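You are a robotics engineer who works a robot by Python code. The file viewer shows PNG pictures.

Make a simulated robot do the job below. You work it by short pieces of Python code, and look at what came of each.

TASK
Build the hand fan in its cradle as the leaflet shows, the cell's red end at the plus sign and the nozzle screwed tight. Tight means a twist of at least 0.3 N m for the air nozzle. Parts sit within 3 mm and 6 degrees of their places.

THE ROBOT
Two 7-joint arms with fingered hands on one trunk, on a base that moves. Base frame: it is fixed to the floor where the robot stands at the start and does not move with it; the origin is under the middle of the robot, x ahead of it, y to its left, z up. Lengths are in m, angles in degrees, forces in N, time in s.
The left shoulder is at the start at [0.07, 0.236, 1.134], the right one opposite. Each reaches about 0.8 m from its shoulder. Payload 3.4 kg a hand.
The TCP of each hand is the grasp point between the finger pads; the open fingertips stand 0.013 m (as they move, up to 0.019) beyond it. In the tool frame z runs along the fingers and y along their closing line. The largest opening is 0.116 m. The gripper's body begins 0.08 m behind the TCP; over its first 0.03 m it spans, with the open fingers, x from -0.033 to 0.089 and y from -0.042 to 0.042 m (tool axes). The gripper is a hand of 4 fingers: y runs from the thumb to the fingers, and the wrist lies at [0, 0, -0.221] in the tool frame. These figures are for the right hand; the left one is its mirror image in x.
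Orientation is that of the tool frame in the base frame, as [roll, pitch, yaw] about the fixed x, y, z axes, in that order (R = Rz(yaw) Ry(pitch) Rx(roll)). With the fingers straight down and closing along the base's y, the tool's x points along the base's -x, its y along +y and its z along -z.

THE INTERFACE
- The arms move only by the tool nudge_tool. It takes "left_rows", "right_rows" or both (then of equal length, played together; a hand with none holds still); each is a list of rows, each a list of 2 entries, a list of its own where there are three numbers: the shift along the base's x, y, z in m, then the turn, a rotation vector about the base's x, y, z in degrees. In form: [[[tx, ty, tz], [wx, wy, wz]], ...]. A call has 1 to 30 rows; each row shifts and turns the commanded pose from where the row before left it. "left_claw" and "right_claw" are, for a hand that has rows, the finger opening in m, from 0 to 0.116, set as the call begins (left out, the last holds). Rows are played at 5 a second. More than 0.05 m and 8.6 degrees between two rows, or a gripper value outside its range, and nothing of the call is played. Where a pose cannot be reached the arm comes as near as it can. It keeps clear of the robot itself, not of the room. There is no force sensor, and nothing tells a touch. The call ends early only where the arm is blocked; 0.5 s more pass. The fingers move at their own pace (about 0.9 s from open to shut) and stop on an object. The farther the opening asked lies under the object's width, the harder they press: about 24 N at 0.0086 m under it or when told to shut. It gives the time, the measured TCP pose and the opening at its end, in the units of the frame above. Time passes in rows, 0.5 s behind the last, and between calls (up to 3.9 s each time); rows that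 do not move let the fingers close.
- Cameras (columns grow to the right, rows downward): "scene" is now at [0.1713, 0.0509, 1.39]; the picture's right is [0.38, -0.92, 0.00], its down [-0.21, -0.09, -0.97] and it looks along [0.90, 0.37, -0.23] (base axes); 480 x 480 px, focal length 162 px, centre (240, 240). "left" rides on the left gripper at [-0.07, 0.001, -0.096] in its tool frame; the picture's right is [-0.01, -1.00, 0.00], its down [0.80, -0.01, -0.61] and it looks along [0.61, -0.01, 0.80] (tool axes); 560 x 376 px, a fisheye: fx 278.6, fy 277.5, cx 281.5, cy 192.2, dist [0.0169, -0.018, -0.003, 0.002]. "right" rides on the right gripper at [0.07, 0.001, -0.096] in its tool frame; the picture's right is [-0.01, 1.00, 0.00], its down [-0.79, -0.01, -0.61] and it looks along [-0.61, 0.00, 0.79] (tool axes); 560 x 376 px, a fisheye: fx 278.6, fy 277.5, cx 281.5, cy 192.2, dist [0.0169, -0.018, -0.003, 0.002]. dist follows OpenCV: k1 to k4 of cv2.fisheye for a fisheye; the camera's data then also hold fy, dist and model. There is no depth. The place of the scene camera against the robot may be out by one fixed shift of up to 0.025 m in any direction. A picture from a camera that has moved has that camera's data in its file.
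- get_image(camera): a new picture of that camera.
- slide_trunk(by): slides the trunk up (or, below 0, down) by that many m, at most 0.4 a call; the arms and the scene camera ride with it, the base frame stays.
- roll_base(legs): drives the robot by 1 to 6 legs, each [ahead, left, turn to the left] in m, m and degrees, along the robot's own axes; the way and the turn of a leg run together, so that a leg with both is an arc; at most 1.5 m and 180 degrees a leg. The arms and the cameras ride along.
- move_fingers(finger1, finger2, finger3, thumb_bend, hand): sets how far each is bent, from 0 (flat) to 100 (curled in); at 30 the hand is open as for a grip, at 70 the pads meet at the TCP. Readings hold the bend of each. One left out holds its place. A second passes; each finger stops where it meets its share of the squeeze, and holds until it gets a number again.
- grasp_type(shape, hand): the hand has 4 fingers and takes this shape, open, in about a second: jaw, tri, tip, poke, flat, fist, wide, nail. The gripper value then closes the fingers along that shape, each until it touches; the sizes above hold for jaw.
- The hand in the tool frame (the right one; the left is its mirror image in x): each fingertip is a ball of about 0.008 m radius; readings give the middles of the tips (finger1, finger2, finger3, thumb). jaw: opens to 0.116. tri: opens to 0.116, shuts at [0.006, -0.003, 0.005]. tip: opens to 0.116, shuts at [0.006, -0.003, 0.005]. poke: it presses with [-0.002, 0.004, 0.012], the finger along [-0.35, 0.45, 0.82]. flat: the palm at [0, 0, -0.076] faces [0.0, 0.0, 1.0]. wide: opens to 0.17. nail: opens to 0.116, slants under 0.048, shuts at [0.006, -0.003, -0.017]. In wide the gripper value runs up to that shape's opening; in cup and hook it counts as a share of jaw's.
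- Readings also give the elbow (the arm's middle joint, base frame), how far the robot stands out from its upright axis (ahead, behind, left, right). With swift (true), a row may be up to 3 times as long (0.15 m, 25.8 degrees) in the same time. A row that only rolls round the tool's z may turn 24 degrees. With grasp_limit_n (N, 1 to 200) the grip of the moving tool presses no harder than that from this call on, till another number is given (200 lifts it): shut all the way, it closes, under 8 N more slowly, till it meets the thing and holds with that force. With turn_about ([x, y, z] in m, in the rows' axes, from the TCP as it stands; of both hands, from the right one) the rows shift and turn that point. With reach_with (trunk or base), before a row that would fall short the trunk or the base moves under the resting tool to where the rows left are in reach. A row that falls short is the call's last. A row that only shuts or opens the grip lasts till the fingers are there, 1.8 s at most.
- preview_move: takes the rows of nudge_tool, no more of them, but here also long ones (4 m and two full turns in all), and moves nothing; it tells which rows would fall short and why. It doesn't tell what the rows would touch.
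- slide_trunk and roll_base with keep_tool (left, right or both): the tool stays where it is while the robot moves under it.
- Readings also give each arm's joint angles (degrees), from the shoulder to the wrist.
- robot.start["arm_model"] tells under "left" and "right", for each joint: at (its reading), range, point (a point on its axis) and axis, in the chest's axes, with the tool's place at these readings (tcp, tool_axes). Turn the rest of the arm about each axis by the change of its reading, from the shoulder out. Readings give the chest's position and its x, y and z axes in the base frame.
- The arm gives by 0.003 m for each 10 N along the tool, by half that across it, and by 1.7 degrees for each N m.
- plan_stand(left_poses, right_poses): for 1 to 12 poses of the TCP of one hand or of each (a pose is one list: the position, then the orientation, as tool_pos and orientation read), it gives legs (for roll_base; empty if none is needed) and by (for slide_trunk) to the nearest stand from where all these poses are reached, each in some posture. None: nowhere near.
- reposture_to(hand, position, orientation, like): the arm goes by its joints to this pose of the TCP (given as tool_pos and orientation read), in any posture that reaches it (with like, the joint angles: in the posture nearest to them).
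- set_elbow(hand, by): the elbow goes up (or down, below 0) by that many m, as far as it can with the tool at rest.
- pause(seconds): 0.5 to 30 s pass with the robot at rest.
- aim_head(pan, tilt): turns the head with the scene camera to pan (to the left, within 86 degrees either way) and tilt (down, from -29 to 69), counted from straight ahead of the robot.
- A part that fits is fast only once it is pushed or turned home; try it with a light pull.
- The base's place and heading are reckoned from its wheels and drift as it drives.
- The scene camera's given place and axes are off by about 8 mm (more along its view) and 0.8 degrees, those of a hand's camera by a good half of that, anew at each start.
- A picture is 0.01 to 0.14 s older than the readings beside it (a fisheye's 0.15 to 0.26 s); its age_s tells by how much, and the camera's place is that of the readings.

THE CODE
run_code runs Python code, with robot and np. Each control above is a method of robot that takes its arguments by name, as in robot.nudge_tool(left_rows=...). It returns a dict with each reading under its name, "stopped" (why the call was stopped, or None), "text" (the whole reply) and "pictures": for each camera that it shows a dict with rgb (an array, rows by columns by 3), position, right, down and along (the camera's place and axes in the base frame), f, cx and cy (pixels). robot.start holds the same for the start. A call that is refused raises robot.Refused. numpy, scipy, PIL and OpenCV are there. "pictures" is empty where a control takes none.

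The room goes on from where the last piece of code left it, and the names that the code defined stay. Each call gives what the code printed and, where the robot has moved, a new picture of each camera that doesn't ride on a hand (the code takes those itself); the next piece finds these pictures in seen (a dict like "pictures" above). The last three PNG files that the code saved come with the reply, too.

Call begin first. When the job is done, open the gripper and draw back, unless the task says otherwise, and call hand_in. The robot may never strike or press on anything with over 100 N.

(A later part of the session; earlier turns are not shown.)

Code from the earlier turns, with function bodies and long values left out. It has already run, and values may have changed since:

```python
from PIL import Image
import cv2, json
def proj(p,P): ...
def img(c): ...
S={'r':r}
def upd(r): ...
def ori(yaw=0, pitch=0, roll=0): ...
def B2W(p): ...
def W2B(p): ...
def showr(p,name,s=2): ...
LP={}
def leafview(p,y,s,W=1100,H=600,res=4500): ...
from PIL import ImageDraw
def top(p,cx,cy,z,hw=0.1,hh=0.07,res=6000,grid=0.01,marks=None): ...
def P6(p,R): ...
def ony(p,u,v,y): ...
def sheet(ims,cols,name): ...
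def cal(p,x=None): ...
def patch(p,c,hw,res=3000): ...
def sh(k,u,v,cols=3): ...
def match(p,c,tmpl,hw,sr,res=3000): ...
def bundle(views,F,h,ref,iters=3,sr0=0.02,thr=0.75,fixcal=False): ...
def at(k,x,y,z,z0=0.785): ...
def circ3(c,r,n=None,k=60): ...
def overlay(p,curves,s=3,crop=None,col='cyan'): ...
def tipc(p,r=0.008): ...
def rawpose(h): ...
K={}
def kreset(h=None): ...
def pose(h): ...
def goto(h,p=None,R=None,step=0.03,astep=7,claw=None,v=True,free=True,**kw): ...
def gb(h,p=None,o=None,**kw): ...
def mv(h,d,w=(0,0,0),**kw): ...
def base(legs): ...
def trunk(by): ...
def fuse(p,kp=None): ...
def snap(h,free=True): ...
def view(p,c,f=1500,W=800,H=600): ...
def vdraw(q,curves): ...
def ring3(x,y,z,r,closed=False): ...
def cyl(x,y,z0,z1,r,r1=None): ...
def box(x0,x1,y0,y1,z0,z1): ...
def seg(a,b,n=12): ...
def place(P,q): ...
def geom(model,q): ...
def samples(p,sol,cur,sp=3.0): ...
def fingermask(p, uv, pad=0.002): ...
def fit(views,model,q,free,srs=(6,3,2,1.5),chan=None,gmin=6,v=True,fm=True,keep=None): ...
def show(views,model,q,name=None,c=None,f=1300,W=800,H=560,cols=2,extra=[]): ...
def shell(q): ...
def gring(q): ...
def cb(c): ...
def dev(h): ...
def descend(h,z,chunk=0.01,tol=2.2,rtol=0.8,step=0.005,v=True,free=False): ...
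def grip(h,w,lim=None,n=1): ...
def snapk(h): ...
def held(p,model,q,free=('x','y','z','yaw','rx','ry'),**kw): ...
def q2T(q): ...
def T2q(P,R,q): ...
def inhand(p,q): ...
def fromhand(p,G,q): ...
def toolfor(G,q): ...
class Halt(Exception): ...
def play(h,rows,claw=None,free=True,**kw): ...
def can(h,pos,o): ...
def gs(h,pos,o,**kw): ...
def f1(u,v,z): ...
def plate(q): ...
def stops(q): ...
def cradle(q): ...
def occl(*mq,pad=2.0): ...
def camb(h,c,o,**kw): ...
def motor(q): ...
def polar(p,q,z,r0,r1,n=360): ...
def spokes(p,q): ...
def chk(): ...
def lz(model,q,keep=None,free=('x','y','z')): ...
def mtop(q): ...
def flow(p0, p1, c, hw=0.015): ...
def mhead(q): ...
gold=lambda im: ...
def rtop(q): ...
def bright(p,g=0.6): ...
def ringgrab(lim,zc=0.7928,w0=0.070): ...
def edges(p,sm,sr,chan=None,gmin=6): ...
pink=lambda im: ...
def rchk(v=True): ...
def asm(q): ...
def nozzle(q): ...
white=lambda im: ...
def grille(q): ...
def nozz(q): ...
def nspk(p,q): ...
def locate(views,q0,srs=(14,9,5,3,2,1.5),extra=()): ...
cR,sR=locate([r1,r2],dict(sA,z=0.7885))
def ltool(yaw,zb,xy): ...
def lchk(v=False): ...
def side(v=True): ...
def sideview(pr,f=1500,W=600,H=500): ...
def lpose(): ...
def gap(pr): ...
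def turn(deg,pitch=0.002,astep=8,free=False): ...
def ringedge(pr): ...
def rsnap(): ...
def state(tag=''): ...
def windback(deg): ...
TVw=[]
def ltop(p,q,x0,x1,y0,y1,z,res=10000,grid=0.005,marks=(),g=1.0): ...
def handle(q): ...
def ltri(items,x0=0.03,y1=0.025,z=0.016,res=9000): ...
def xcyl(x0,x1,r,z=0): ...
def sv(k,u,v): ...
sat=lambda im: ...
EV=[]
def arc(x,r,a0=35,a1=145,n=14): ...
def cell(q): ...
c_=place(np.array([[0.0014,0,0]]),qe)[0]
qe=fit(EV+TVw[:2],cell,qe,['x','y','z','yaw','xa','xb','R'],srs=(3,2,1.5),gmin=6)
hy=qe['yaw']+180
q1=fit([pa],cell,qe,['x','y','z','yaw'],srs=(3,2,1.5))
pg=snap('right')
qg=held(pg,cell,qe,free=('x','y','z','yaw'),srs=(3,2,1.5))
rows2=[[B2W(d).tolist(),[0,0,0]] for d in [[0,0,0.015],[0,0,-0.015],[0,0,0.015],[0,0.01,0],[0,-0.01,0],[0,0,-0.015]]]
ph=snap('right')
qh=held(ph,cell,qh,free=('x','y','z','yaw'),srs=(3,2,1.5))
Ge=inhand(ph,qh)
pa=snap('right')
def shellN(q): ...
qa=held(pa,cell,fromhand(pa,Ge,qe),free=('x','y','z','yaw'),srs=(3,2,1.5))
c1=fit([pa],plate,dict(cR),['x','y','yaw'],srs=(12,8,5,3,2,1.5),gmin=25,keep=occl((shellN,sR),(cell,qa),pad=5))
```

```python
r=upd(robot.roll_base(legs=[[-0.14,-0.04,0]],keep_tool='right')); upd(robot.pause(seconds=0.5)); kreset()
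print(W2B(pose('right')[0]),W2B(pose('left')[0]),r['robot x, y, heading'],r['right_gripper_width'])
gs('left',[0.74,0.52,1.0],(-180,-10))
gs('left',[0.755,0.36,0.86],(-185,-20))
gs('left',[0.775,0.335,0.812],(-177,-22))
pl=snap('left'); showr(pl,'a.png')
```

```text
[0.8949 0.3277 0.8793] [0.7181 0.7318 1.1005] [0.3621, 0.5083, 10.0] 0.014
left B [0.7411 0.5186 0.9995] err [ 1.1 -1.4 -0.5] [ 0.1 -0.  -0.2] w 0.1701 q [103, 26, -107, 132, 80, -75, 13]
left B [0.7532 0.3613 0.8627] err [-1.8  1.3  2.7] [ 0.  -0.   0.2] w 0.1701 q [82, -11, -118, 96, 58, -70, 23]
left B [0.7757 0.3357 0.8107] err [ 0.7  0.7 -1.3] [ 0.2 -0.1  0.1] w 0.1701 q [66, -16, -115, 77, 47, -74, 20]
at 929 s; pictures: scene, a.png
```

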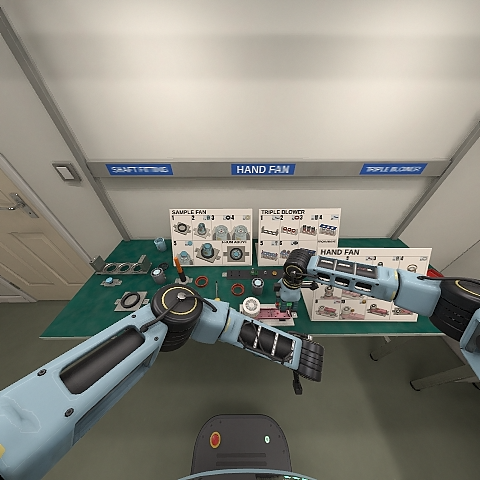

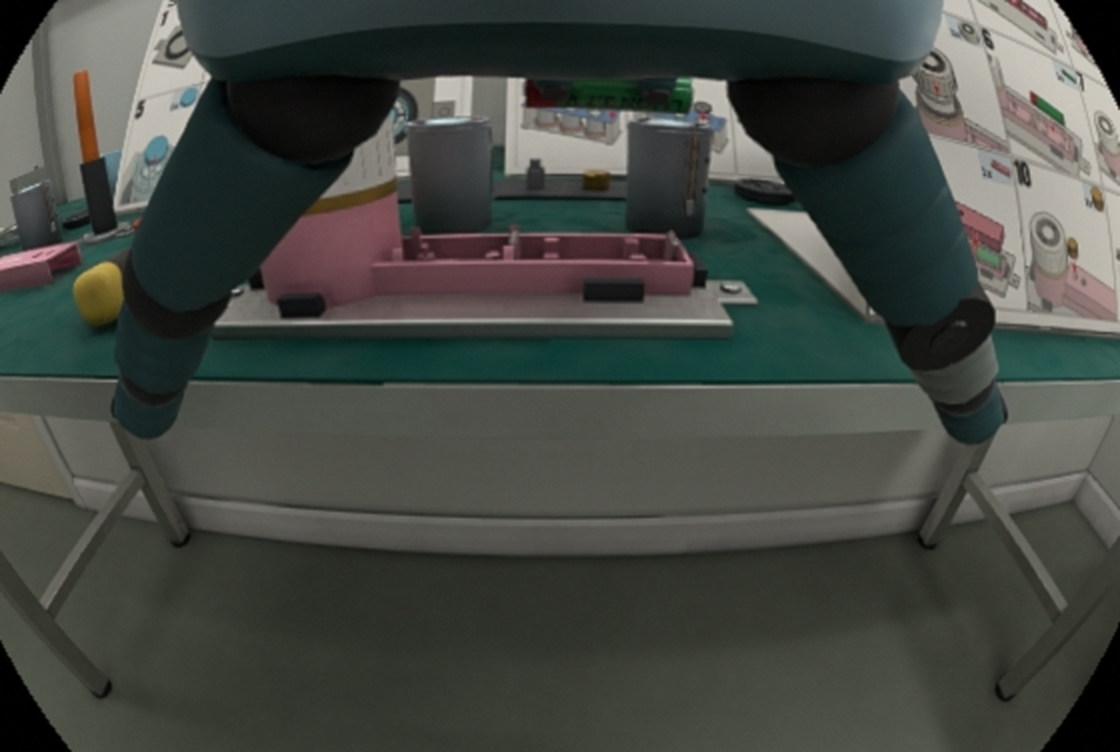

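```python
gs('left',[0.788,0.332,0.812],(-177,-22))
def shelloc(pa,q0,occ=(),free=('x','y','yaw'),v=True):
    return fit([pa],shellN,q0,list(free),srs=(5,3,2,1.5),chan=pink,gmin=5,keep=lambda p,uv,P:occl(*occ,pad=3)(p,uv,P)&(P[:,2]<0.826) if occ else P[:,2]<0.826,v=v)
pa=snap('right'); qa=held(pa,cell,fromhand(pa,Ge,qe),free=('x','y','z','yaw'),srs=(3,2,1.5)); Ge=inhand(pa,qa); print(Ge[0])
sC=shelloc(pa,dict(sR,x=0.892,y=0.4438,z=0.7885,yaw=-87),[(cell,qa)])
def tgt(s,loc,q): 
    c=place(np.array([loc]),s)[0]; return dict(q,x=c[0],y=c[1],z=c[2],yaw=s['yaw'],rx=0,ry=0)
tp,tR=toolfor(Ge,tgt(sC,[0.1186,0,0.034],qe)); print(W2B(tp))
goto('right',tp+(K['right']['p']-pa['tp']),tR,step=0.008)
pa=snap('right'); qa=held(pa,cell,fromhand(pa,Ge,qe),free=('x','y','z','yaw'),srs=(3,2,1.5))
sC=shelloc(pa,sC,[(cell,qa)],free=('x','y','z','yaw'))
def rel(q,s):
    P,R=q2T(s); L=R.inv().apply(q2T(q)[0]-P)*1000; return L.round(1),round((q['yaw']-s['yaw']+180)%360-180,2)
print('cell in shell',rel(qa,sC))
pl=snap('left'); sl=shelloc(pl,dict(sC,z=0.7863),free=('x','y','z'))
def lside(p,q,x0,x1,z0,z1,y=0,res=10000,grid=0.005,g=0.7,lines=()):
    P0,R0=q2T(q); W=int((x1-x0)*res);H=int((z1-z0)*res)
    u,v=np.meshgrid(np.arange(W),np.arange(H))
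    L=np.stack([x0+u/res,np.full(u.shape,y),z1-v/res],-1); P=L@R0.as_matrix().T+P0
    m=proj(p,P).astype(np.float32); a=cv2.remap(np.asarray(p['rgb']),m[...,0]-0.5,m[...,1]-0.5,cv2.INTER_CUBIC)
    a=(255*(a/255.)**g).astype(np.uint8); im=Image.fromarray(a); d=ImageDraw.Draw(im)
    for x in np.arange(np.ceil(x0/grid)*grid,x1,grid):
        d.text(((x-x0)*res-8,2),'%.0f'%(x*1000),fill='yellow')
        for z in np.arange(np.ceil(z0/grid)*grid,z1,grid):
            a_,b_=(x-x0)*res,(z1-z)*res; d.ellipse([a_-1,b_-1,a_+1,b_+1],fill='yellow')
    for z in np.arange(np.ceil(z0/grid)*grid,z1,grid): d.text((2,(z1-z)*res-5),'%.0f'%(z*1000),fill='yellow')
    for x in lines: d.line([((x-x0)*res,0),((x-x0)*res,H)],fill='cyan')
    return im
sheet([lside(pl,sl,0.07,0.165,0,0.05,res=14000),show([pa],shellN,sC,f=650,W=900,H=700,c=[qa['x'],qa['y'],qa['z']])[0]],1,'a.png')
```

```text
left B [0.7899 0.3334 0.811 ] err [ 1.9  1.4 -1. ] [ 0.2  0.  -0. ] w 0.1701 q [66, -16, -115, 75, 48, -73, 17]
fit n 62 med|e| 0.16 x=0.8941(0.05) y=0.3274(0.18) z=0.8683(0.21) yaw=-86.7166(0.15)
[-0.0012  0.001   0.011 ]
fit n 86 med|e| 0.28 x=0.8914(0.19) y=0.4475(0.10) yaw=-86.7348(0.09)
[0.8992 0.328  0.8335]
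right B [0.8996 0.3282 0.8336] err [ 0.6 -1.2  0.1] [ 0.  -0.1  0. ] w 0.0137 q [67, 36, -95, 89, -108, 71, 55]
fit n 68 med|e| 0.22 x=0.8984(0.05) y=0.3310(0.15) z=0.8209(0.20) yaw=-86.5819(0.16)
fit n 117 med|e| 0.31 x=0.8921(0.11) y=0.4475(0.08) z=0.7878(0.27) yaw=-86.7051(0.05)
cell in shell (array([116.7,  -0.4,  33.2]), np.float64(0.12))
fit n 76 med|e| 0.52 x=0.8944(0.35) y=0.4452(0.14) z=0.7864(0.15)
at 934 s; pictures: scene, a.png
```

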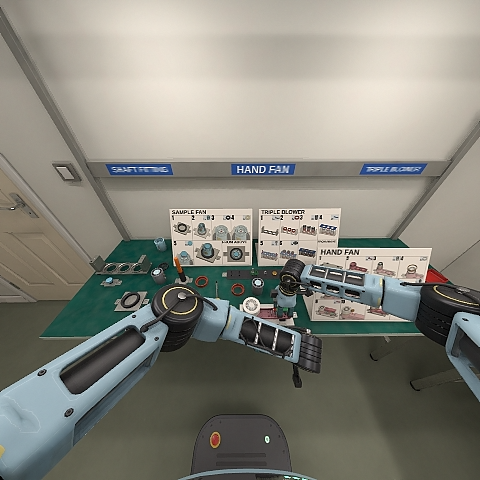

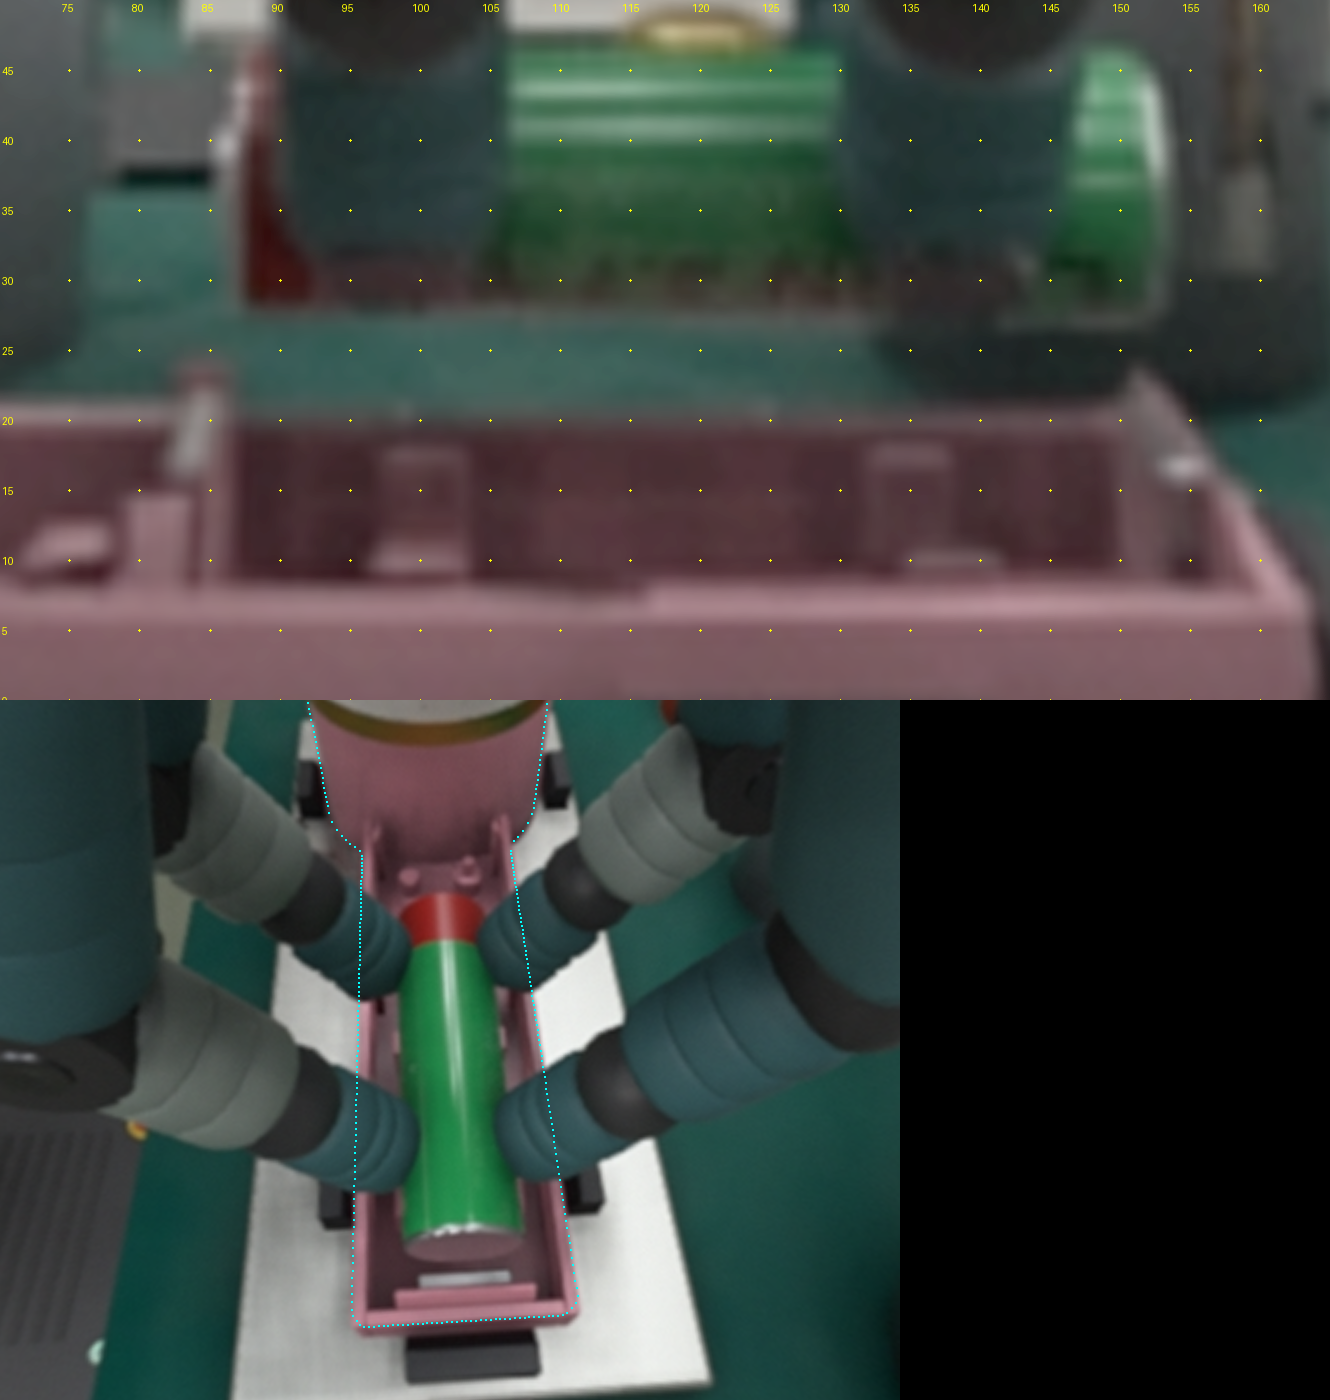

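```python
ims=[]
PL0=pl
def lsnap():
    return dict(PL0,rgb=snap('left')['rgb'])
for z in [0.8255,0.8215,0.8185]:
    ok=descend('right',z,step=0.002,tol=2.3)
    ims.append(lside(lsnap(),sl,0.07,0.165,0.005,0.04,res=14000))
    if not ok: break
sheet(ims,1,'a.png')
pa=snap('right'); show([pa],shellN,sC,'b.png',f=650,W=900,H=700,c=[qa['x'],qa['y'],0.81],cols=1)
```

```text
z 0.8255 dev [-0.2 -0.2  1. ] [ 0. -0.  0.] w 0.0137
  z 0.8215 dev [-0.5 -0.2 -0.2] [-0.   0.  -0.1] w 0.0137
  z 0.8185 dev [ 0.5 -0.  -0.4] [-0.   0.  -0.1] w 0.0137
at 939 s; pictures: scene, a.png, b.png
```

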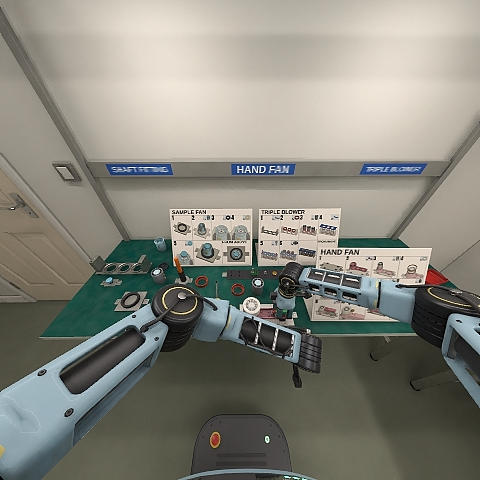

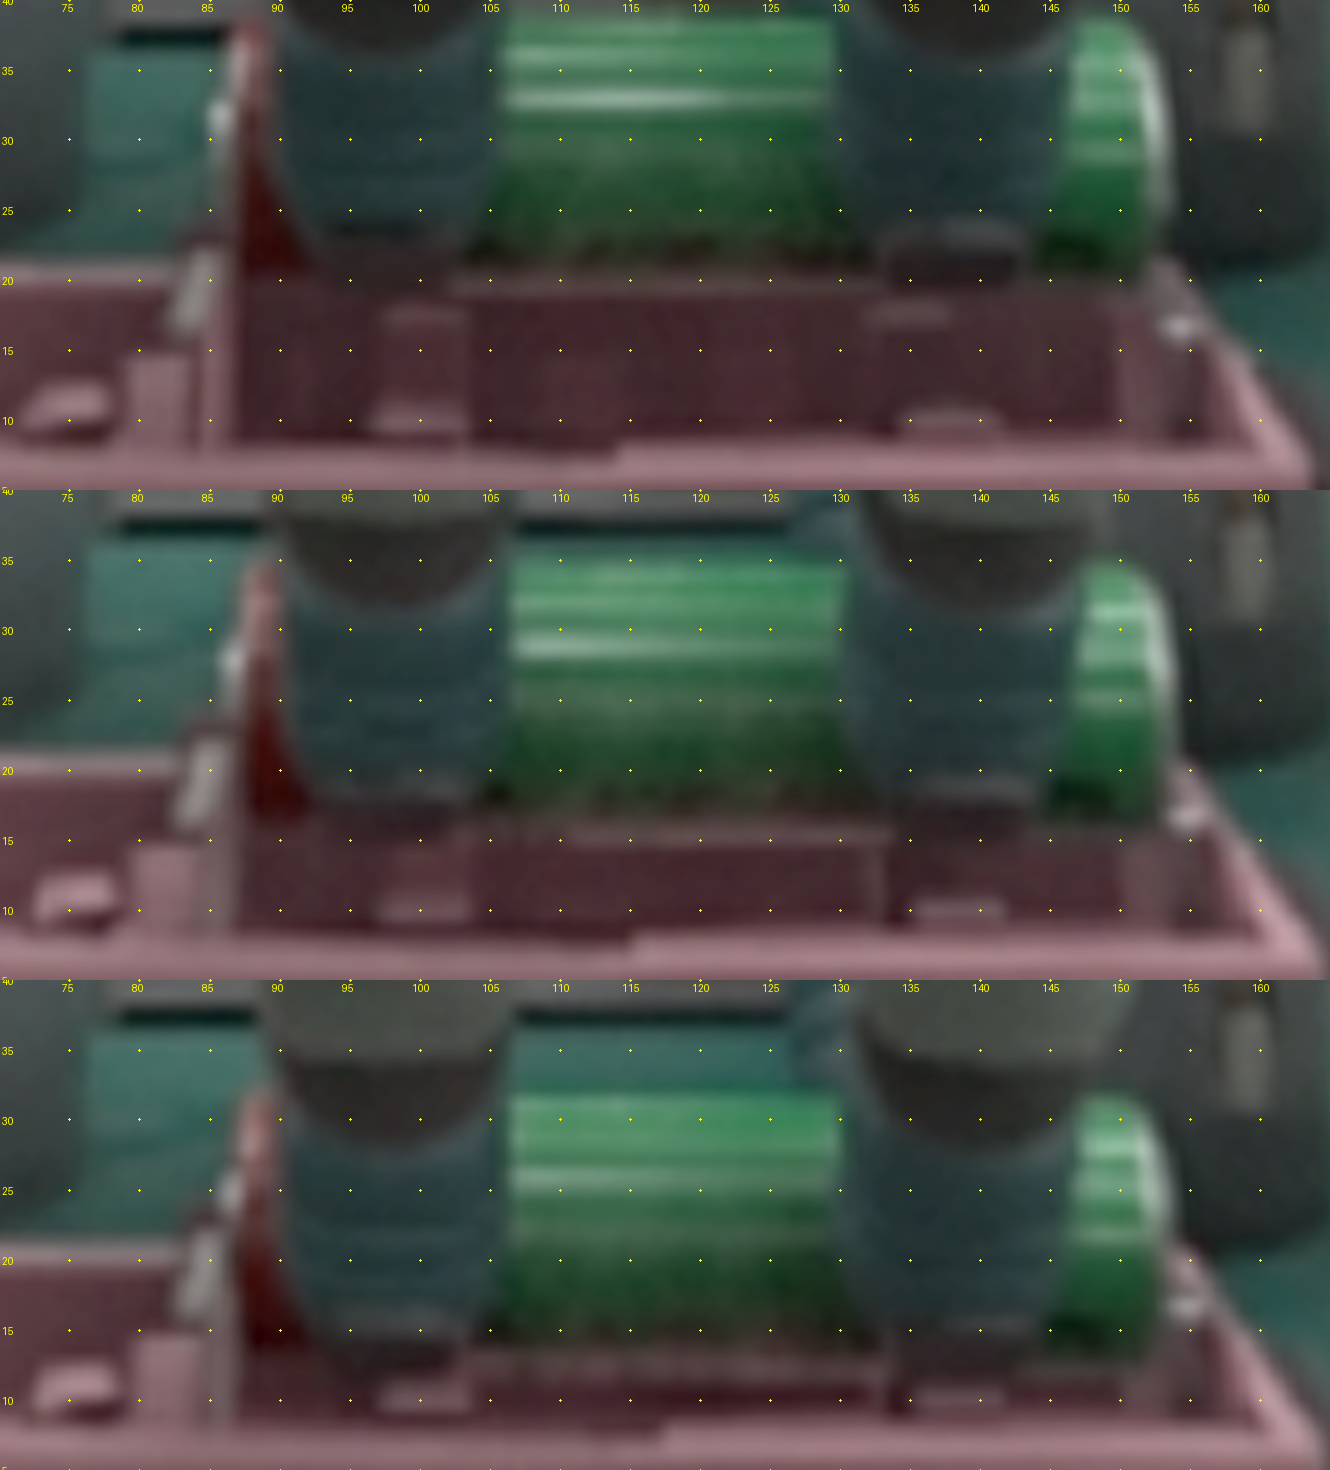

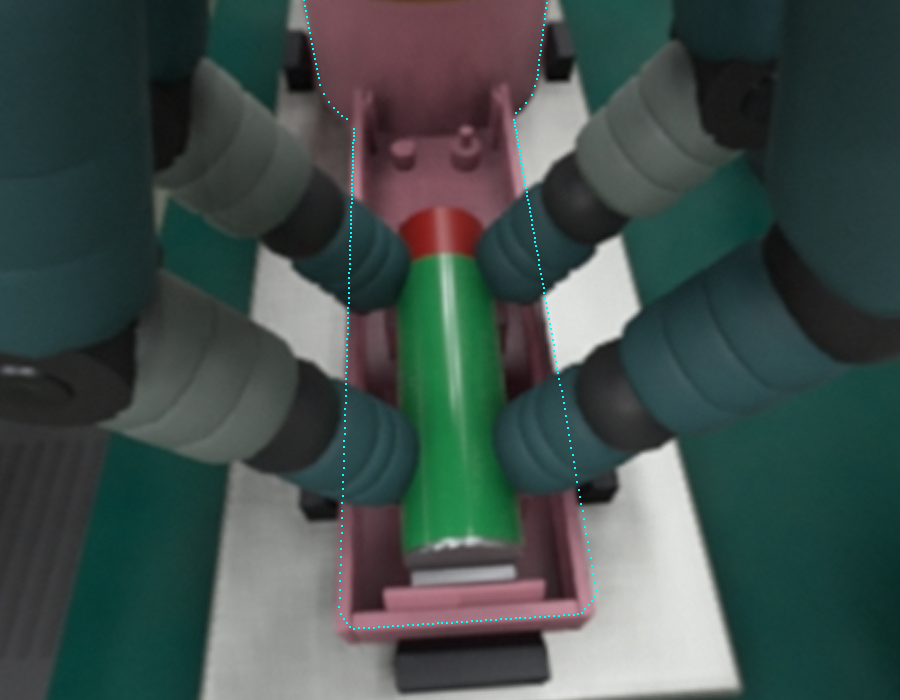

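```python
descend('right',0.8165,step=0.001,tol=2.3)
ims=[lside(lsnap(),sl,0.07,0.165,0.005,0.04,res=14000)]
grip('right',0.034,n=2)
ims.append(lside(lsnap(),sl,0.07,0.165,0.005,0.04,res=14000))
mv('right',[0,0,25],step=0.005)
ims.append(lside(lsnap(),sl,0.07,0.165,0.005,0.04,res=14000))
sheet(ims,1,'a.png')
pa=snap('right'); show([pa],shellN,sC,'b.png',f=650,W=900,H=700,c=[qa['x'],qa['y'],0.81],cols=1)
```

```text
z 0.8165 dev [0.1 0.8 1.5] [ 0.  -0.  -0.1] w 0.0138
grip 0.0354 [[0.0189, 0.0252, 0.004], [-0.0195, 0.0248, 0.0038], [-0.0184, -0.0246, 0.0037], [0.0179, -0.0249, 0.0045]] dev [0.2 0.3 0.1] [-0.   0.  -0.1]
right B [0.8997 0.328  0.8408] err [ 0.4 -0.8 -0.7] [ 0.  -0.  -0.1] w 0.0355 q [67, 37, -94, 90, -108, 72, 56]
at 946 s; pictures: scene, a.png, b.png
```

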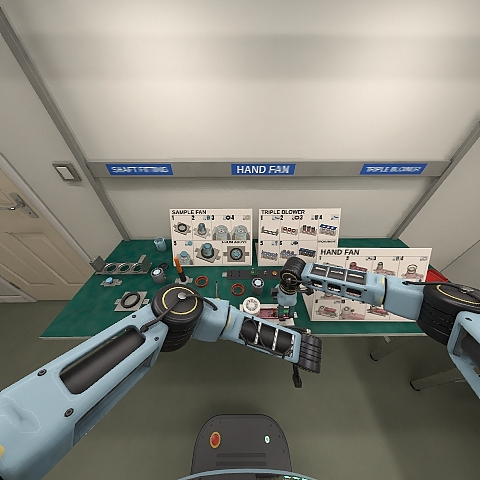

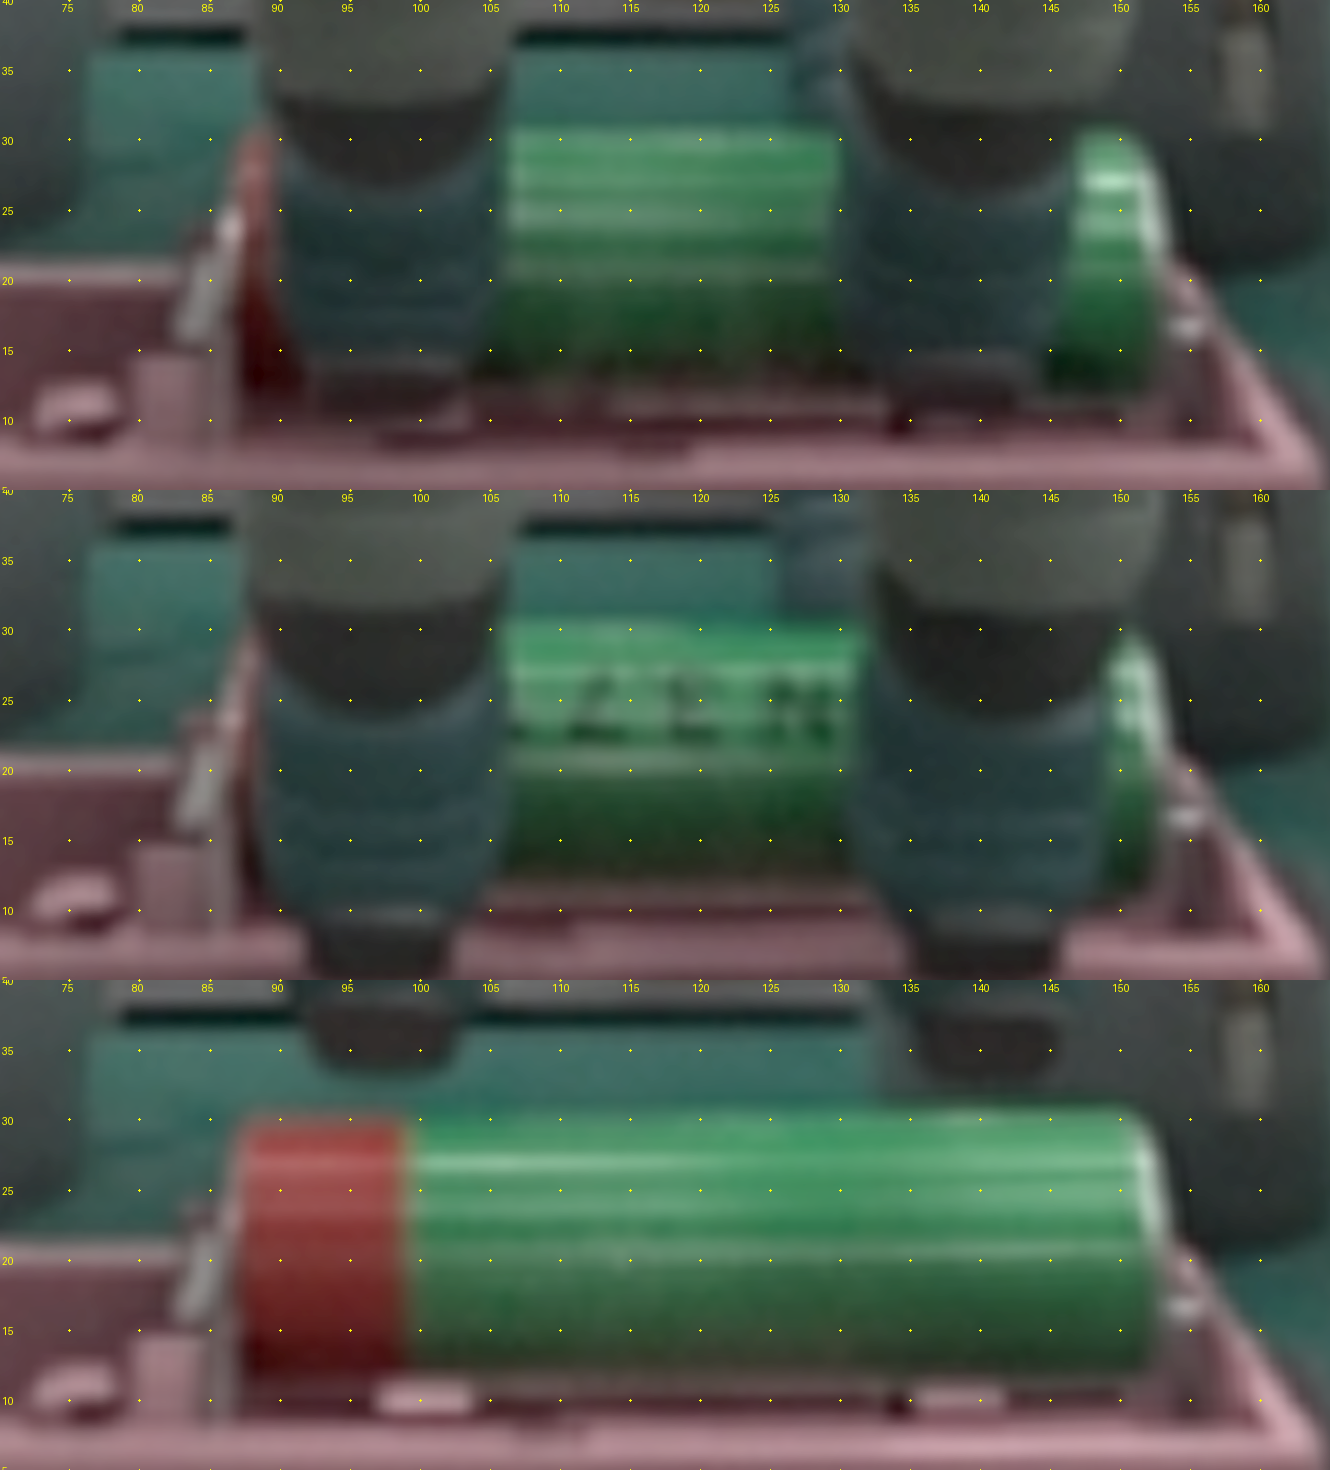

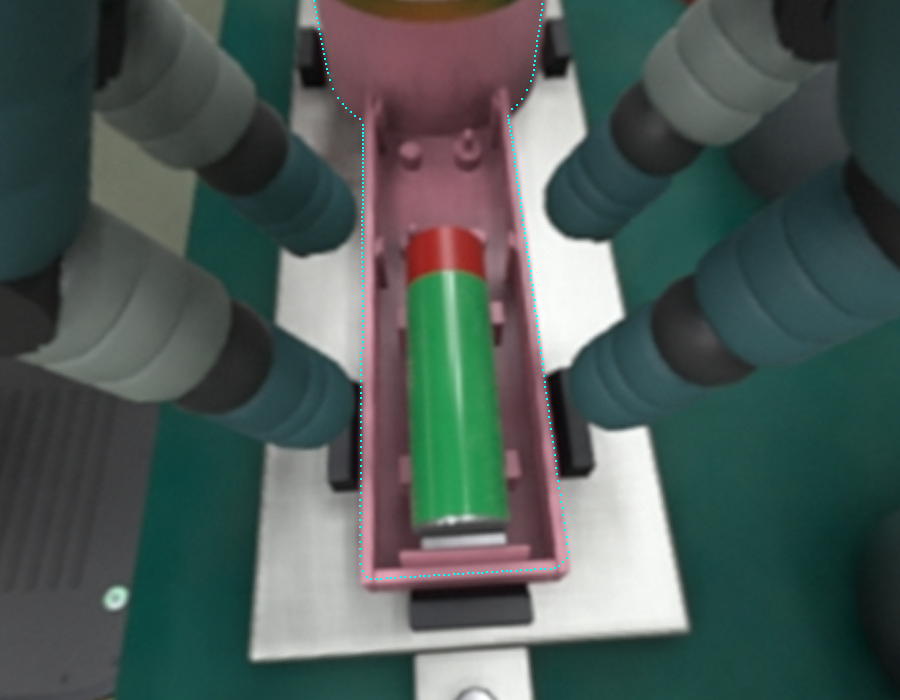

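```python
import inspect
print(sC,sl,qe)
pl=lsnap(); pr=snap('right')
lside(pl,sl,0.06,0.17,-0.01,0.06,res=10000).save('a.png')
Image.fromarray(np.asarray(pr['rgb'])[::-1,::-1]).resize((1120,752),Image.BICUBIC).save('b.png')
print(S['r']['right_fingertips'])
```

```text
{'x': np.float64(0.8921021251415306), 'y': np.float64(0.44753475524132214), 'z': np.float64(0.7877576994808514), 'yaw': np.float64(-86.70508878345018), 'R': np.float64(0.033220234974441085), 'h1': np.float64(0.039934428370773684), 'h2': np.float64(0.05623437201137311), 'rn': np.float64(0.030251305081403928), 'ri': np.float64(0.029278571105076385), 'L': np.float64(0.15848217478031973), 'w': np.float64(0.019930615631806856), 'hh': np.float64(0.014888498800605037), 'rx': 0, 'ry': 0} {'x': np.float64(0.894387895326491), 'y': np.float64(0.44516033183804316), 'z': np.float64(0.7864196099794482), 'yaw': np.float64(-86.70508878345018), 'R': np.float64(0.033220234974441085), 'h1': np.float64(0.039934428370773684), 'h2': np.float64(0.05623437201137311), 'rn': np.float64(0.030251305081403928), 'ri': np.float64(0.029278571105076385), 'L': np.float64(0.15848217478031973), 'w': np.float64(0.019930615631806856), 'hh': np.float64(0.014888498800605037), 'rx': 0, 'ry': 0} {'x': np.float64(1.0991805624296962), 'y': np.float64(0.5222241713174373), 'z': np.float64(0.7962418691778601), 'yaw': np.float64(-86.78200977091484), 'hl': np.float64(0.02917947262964683), 'R': np.float64(0.009300721725126184), 'xa': np.float64(-0.030792986884016094), 'xb': np.float64(-0.018850904015930283)}
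[[0.0189, 0.0252, 0.004], [-0.0195, 0.0248, 0.0038], [-0.0184, -0.0246, 0.0037], [0.0179, -0.0249, 0.0045]]
at 951 s; pictures: scene, a.png, b.png
```

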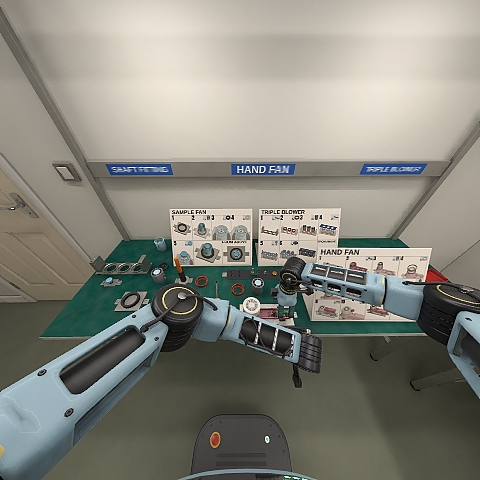

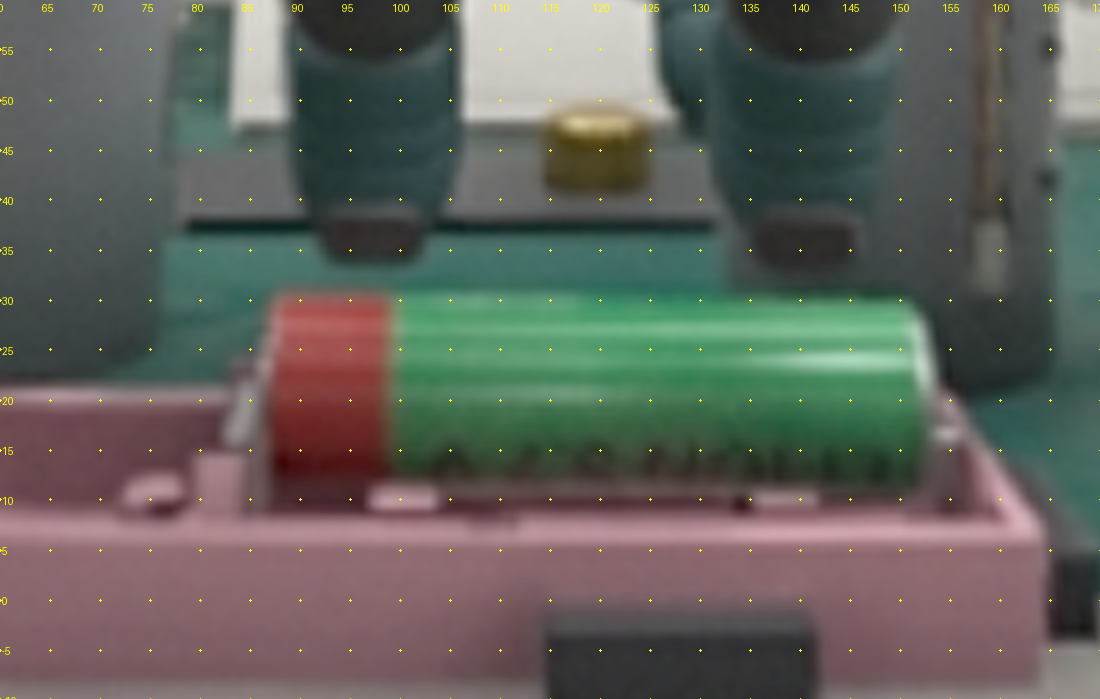

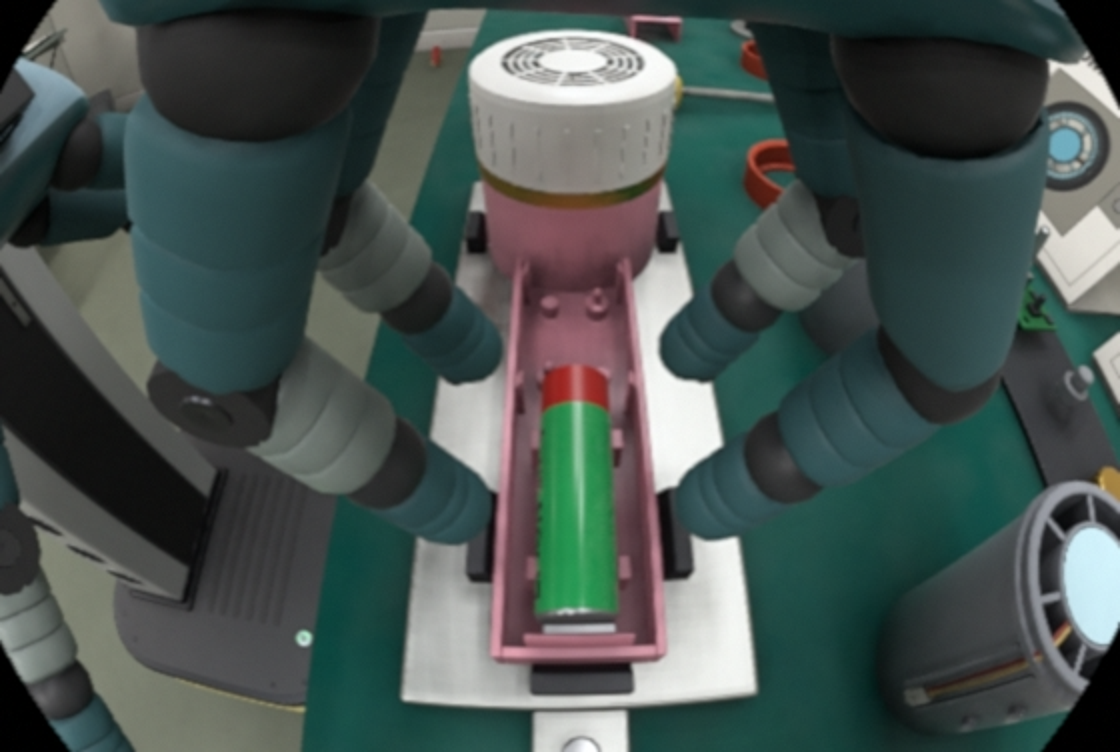

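```python
print(len(LP),[(x[1:] if len(x)>1 else None) for x in LP])
for n,i in zip('abc',(3,5,4)):
    Image.fromarray(leafview(LP[i][0],LP[i][1],LP[i][2],1300,700,6000)).save(n+'.png')
```

```text
Traceback (most recent call last):
  File "code100", line 1, in <module>
    print(len(LP),[(x[1:] if len(x)>1 else None) for x in LP])
                             ~~~^^^
TypeError: object of type 'int' has no len()
at 951 s; pictures: none, as the robot has not moved
```

```python
print(type(LP),{k:(type(v),v[1:]) for k,v in LP.items()})
for n,i in zip('abc',(3,5,4)):
    Image.fromarray(leafview(LP[i][0],LP[i][1],LP[i][2],1300,700,6000)).save(n+'.png')
```

```text
<class 'dict'> {0: (<class 'tuple'>, (-0.15, 0.22)), 1: (<class 'tuple'>, (0.055, 0.22)), 2: (<class 'tuple'>, (0.055, 0.135)), 3: (<class 'tuple'>, (-0.15, 0.135)), 4: (<class 'tuple'>, (-0.15, 0.055)), 5: (<class 'tuple'>, (0.055, 0.055))}
at 951 s; pictures: a.png, b.png, c.png
```

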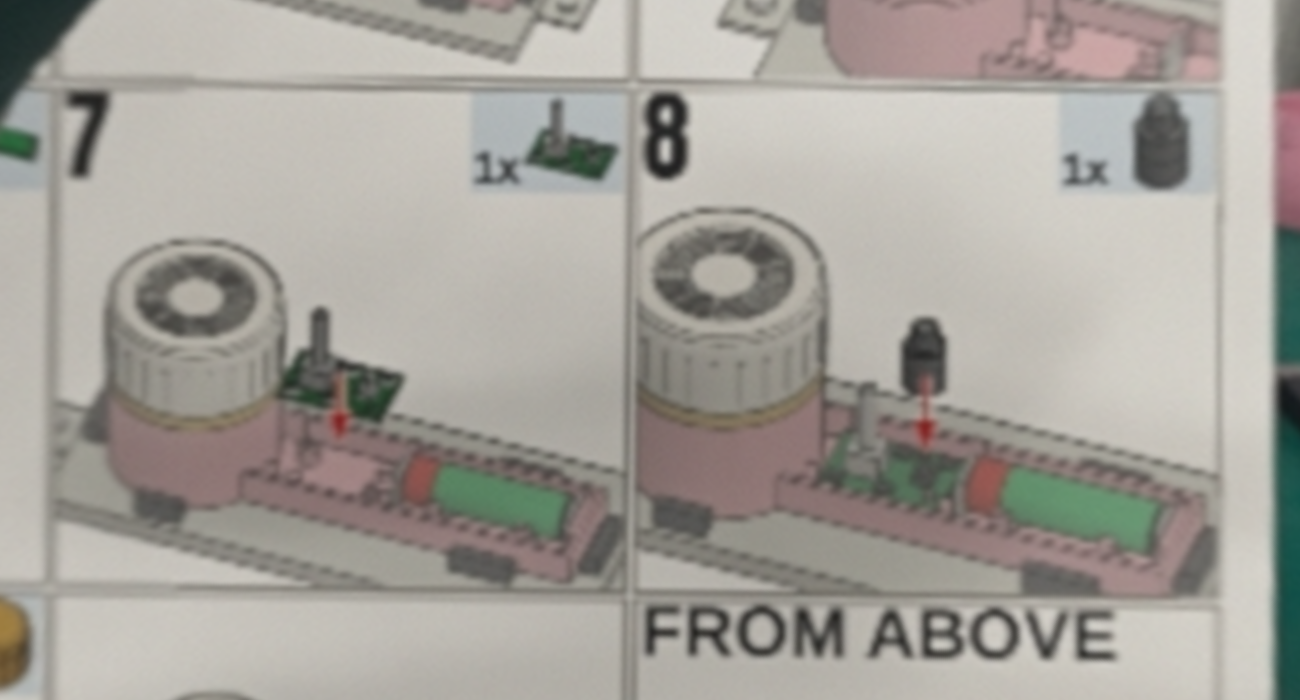

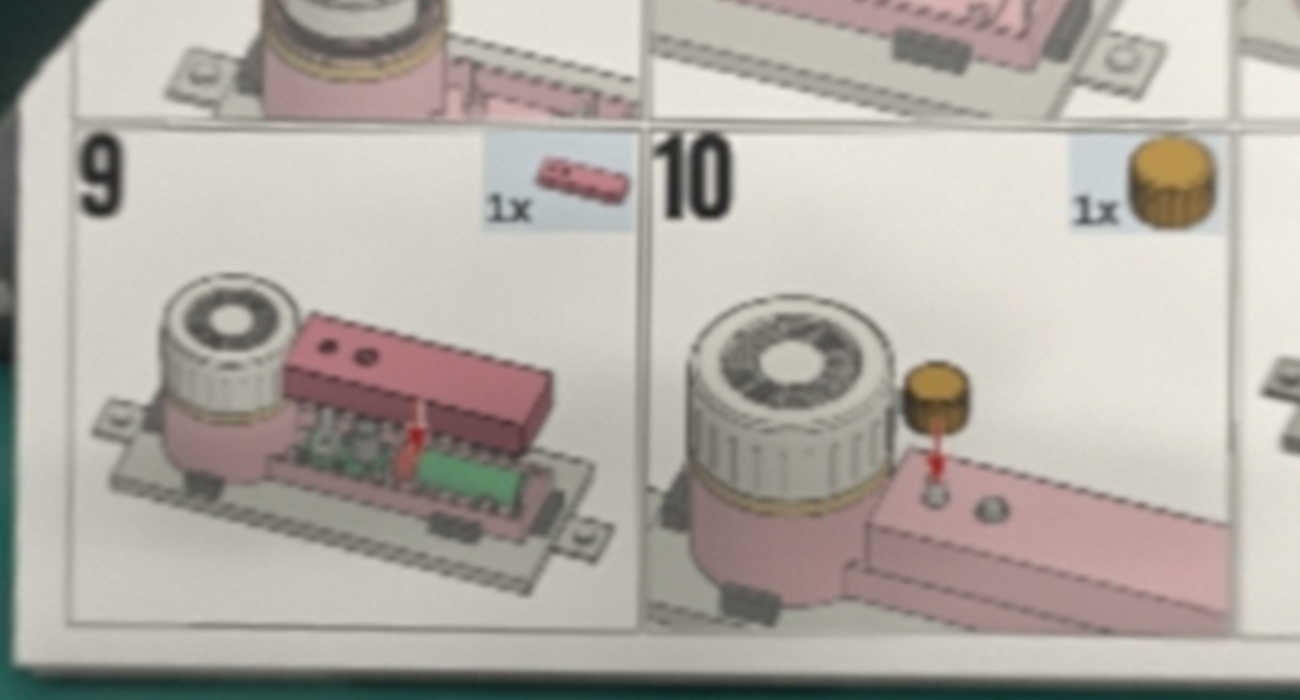

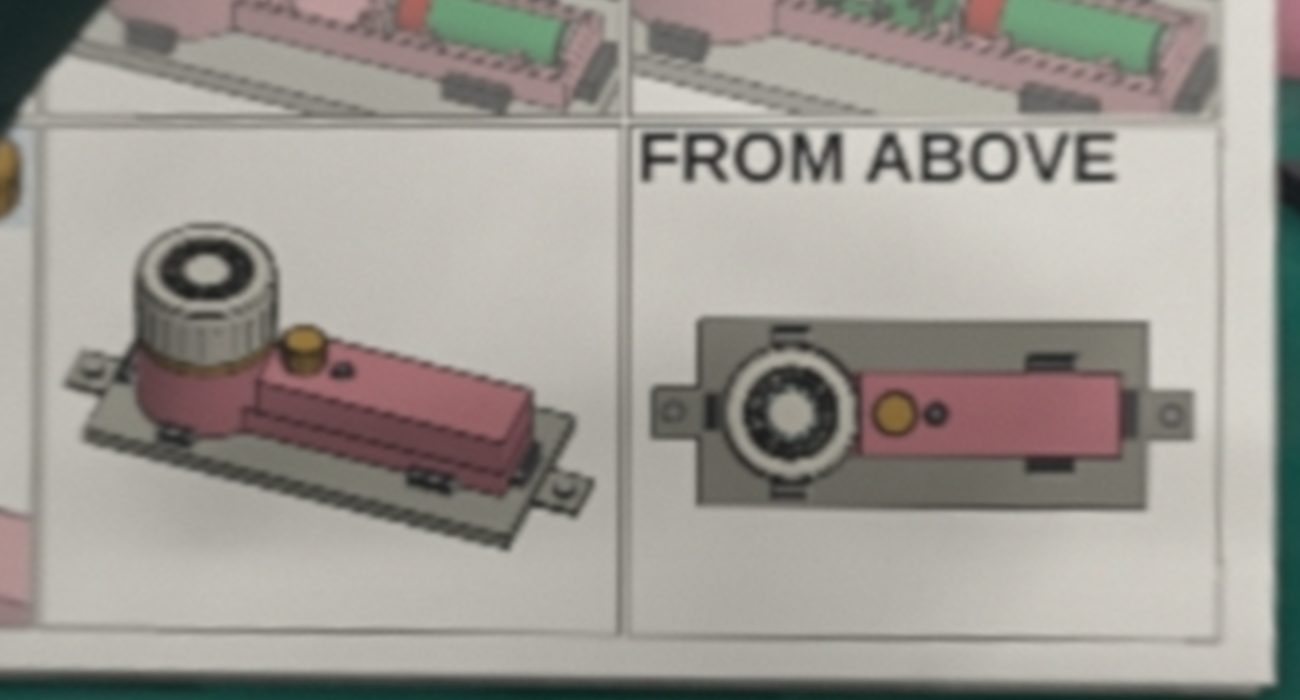

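```python
c=place(np.array([[0.1186,0,0.02]]),sC)[0]; print(c, W2B(K['right']['p']))
grip('right',0.0,lim=200,n=2)
gs('right',[c[0],c[1],0.788+0.046],ori(93.3,0,0),step=0.005)
ims=[lside(lsnap(),sl,0.07,0.17,-0.0,0.06,res=6000)]
for z in (0.042,0.040,0.038):
    descend('right',0.788+z,chunk=0.002,step=0.002,tol=9)
    ims.append(lside(lsnap(),sl,0.07,0.17,-0.0,0.06,res=6000))
sheet(ims,2,'a.png')
```

```text
[0.8989 0.3291 0.8078] [0.8994 0.3285 0.8413]
grip 0.0001 [[0.0184, 0.006, 0.0038], [-0.0192, 0.0021, 0.0024], [-0.0192, -0.0082, 0.0019], [0.0179, -0.0035, 0.0028]] dev [ 0.4 -0.3 -0.2] [ 0. -0. -0.]
right B [0.8996 0.3292 0.8342] err [0.7 0.1 0.2] [0.3 0.1 0.1] w 0.0001 q [67, 36, -94, 89, -108, 71, 55]
  z 0.8321 dev [ 0.3  0.8 -0.6] [0.1 0.1 0.1] w 0.0001
  z 0.8301 dev [1.1 0.6 0.3] [0.1 0.1 0.1] w 0.0001
  z 0.8300 dev [1.  0.7 0.4] [ 0.2 -0.   0. ] w 0.0001
  z 0.8280 dev [0.3 1.2 1.2] [ 0.2 -0.   0. ] w 0.0001
  z 0.8260 dev [0.6 0.9 1.9] [ 0.2 -0.   0. ] w 0.0001
at 963 s; pictures: scene, a.png
```

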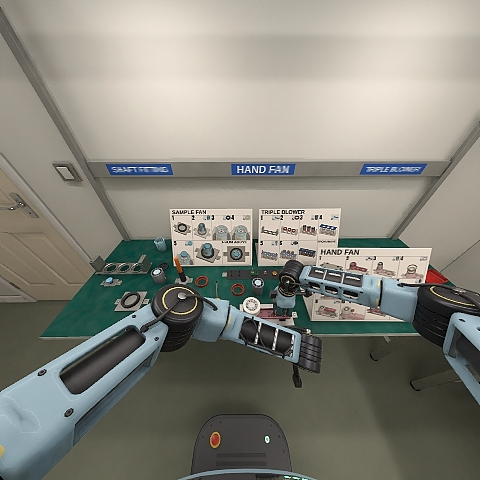

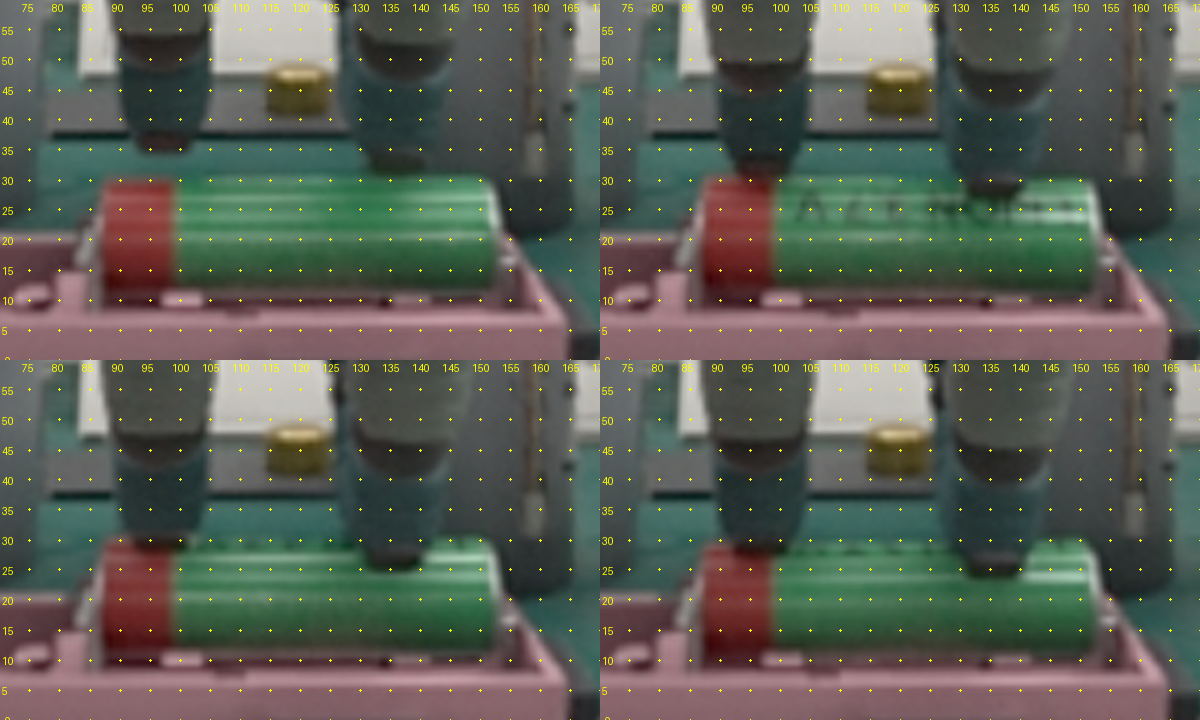

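```python
print(S['r']['right_fingertips'])
ims=[]
pr=snap('right',False); showr(pr,'b.png')
for z in (0.036,0.034):
    descend('right',0.788+z,chunk=0.002,step=0.002,tol=9)
    ims.append(lside(lsnap(),sl,0.07,0.17,-0.0,0.06,res=6000))
    print(S['r']['right_fingertips'])
sheet(ims,2,'a.png')
pr=snap('right',False); showr(pr,'c.png')
```

```text
[[0.0188, 0.0073, 0.0054], [-0.019, 0.0032, 0.0033], [-0.0191, -0.0099, 0.0037], [0.0186, -0.0052, 0.0036]]
  z 0.8240 dev [0.4 1.4 2.4] [ 0.1 -0.1  0. ] w 0.0001
[[0.0188, 0.0073, 0.0054], [-0.019, 0.0032, 0.0033], [-0.0191, -0.0099, 0.0037], [0.0186, -0.0052, 0.0036]]
  z 0.8220 dev [0.6 0.9 3. ] [ 0.1 -0.1  0. ] w 0.0001
[[0.0188, 0.0073, 0.0054], [-0.019, 0.0026, 0.0015], [-0.0191, -0.0099, 0.0037], [0.0186, -0.0052, 0.0036]]
at 967 s; pictures: scene, b.png, a.png, c.png
```

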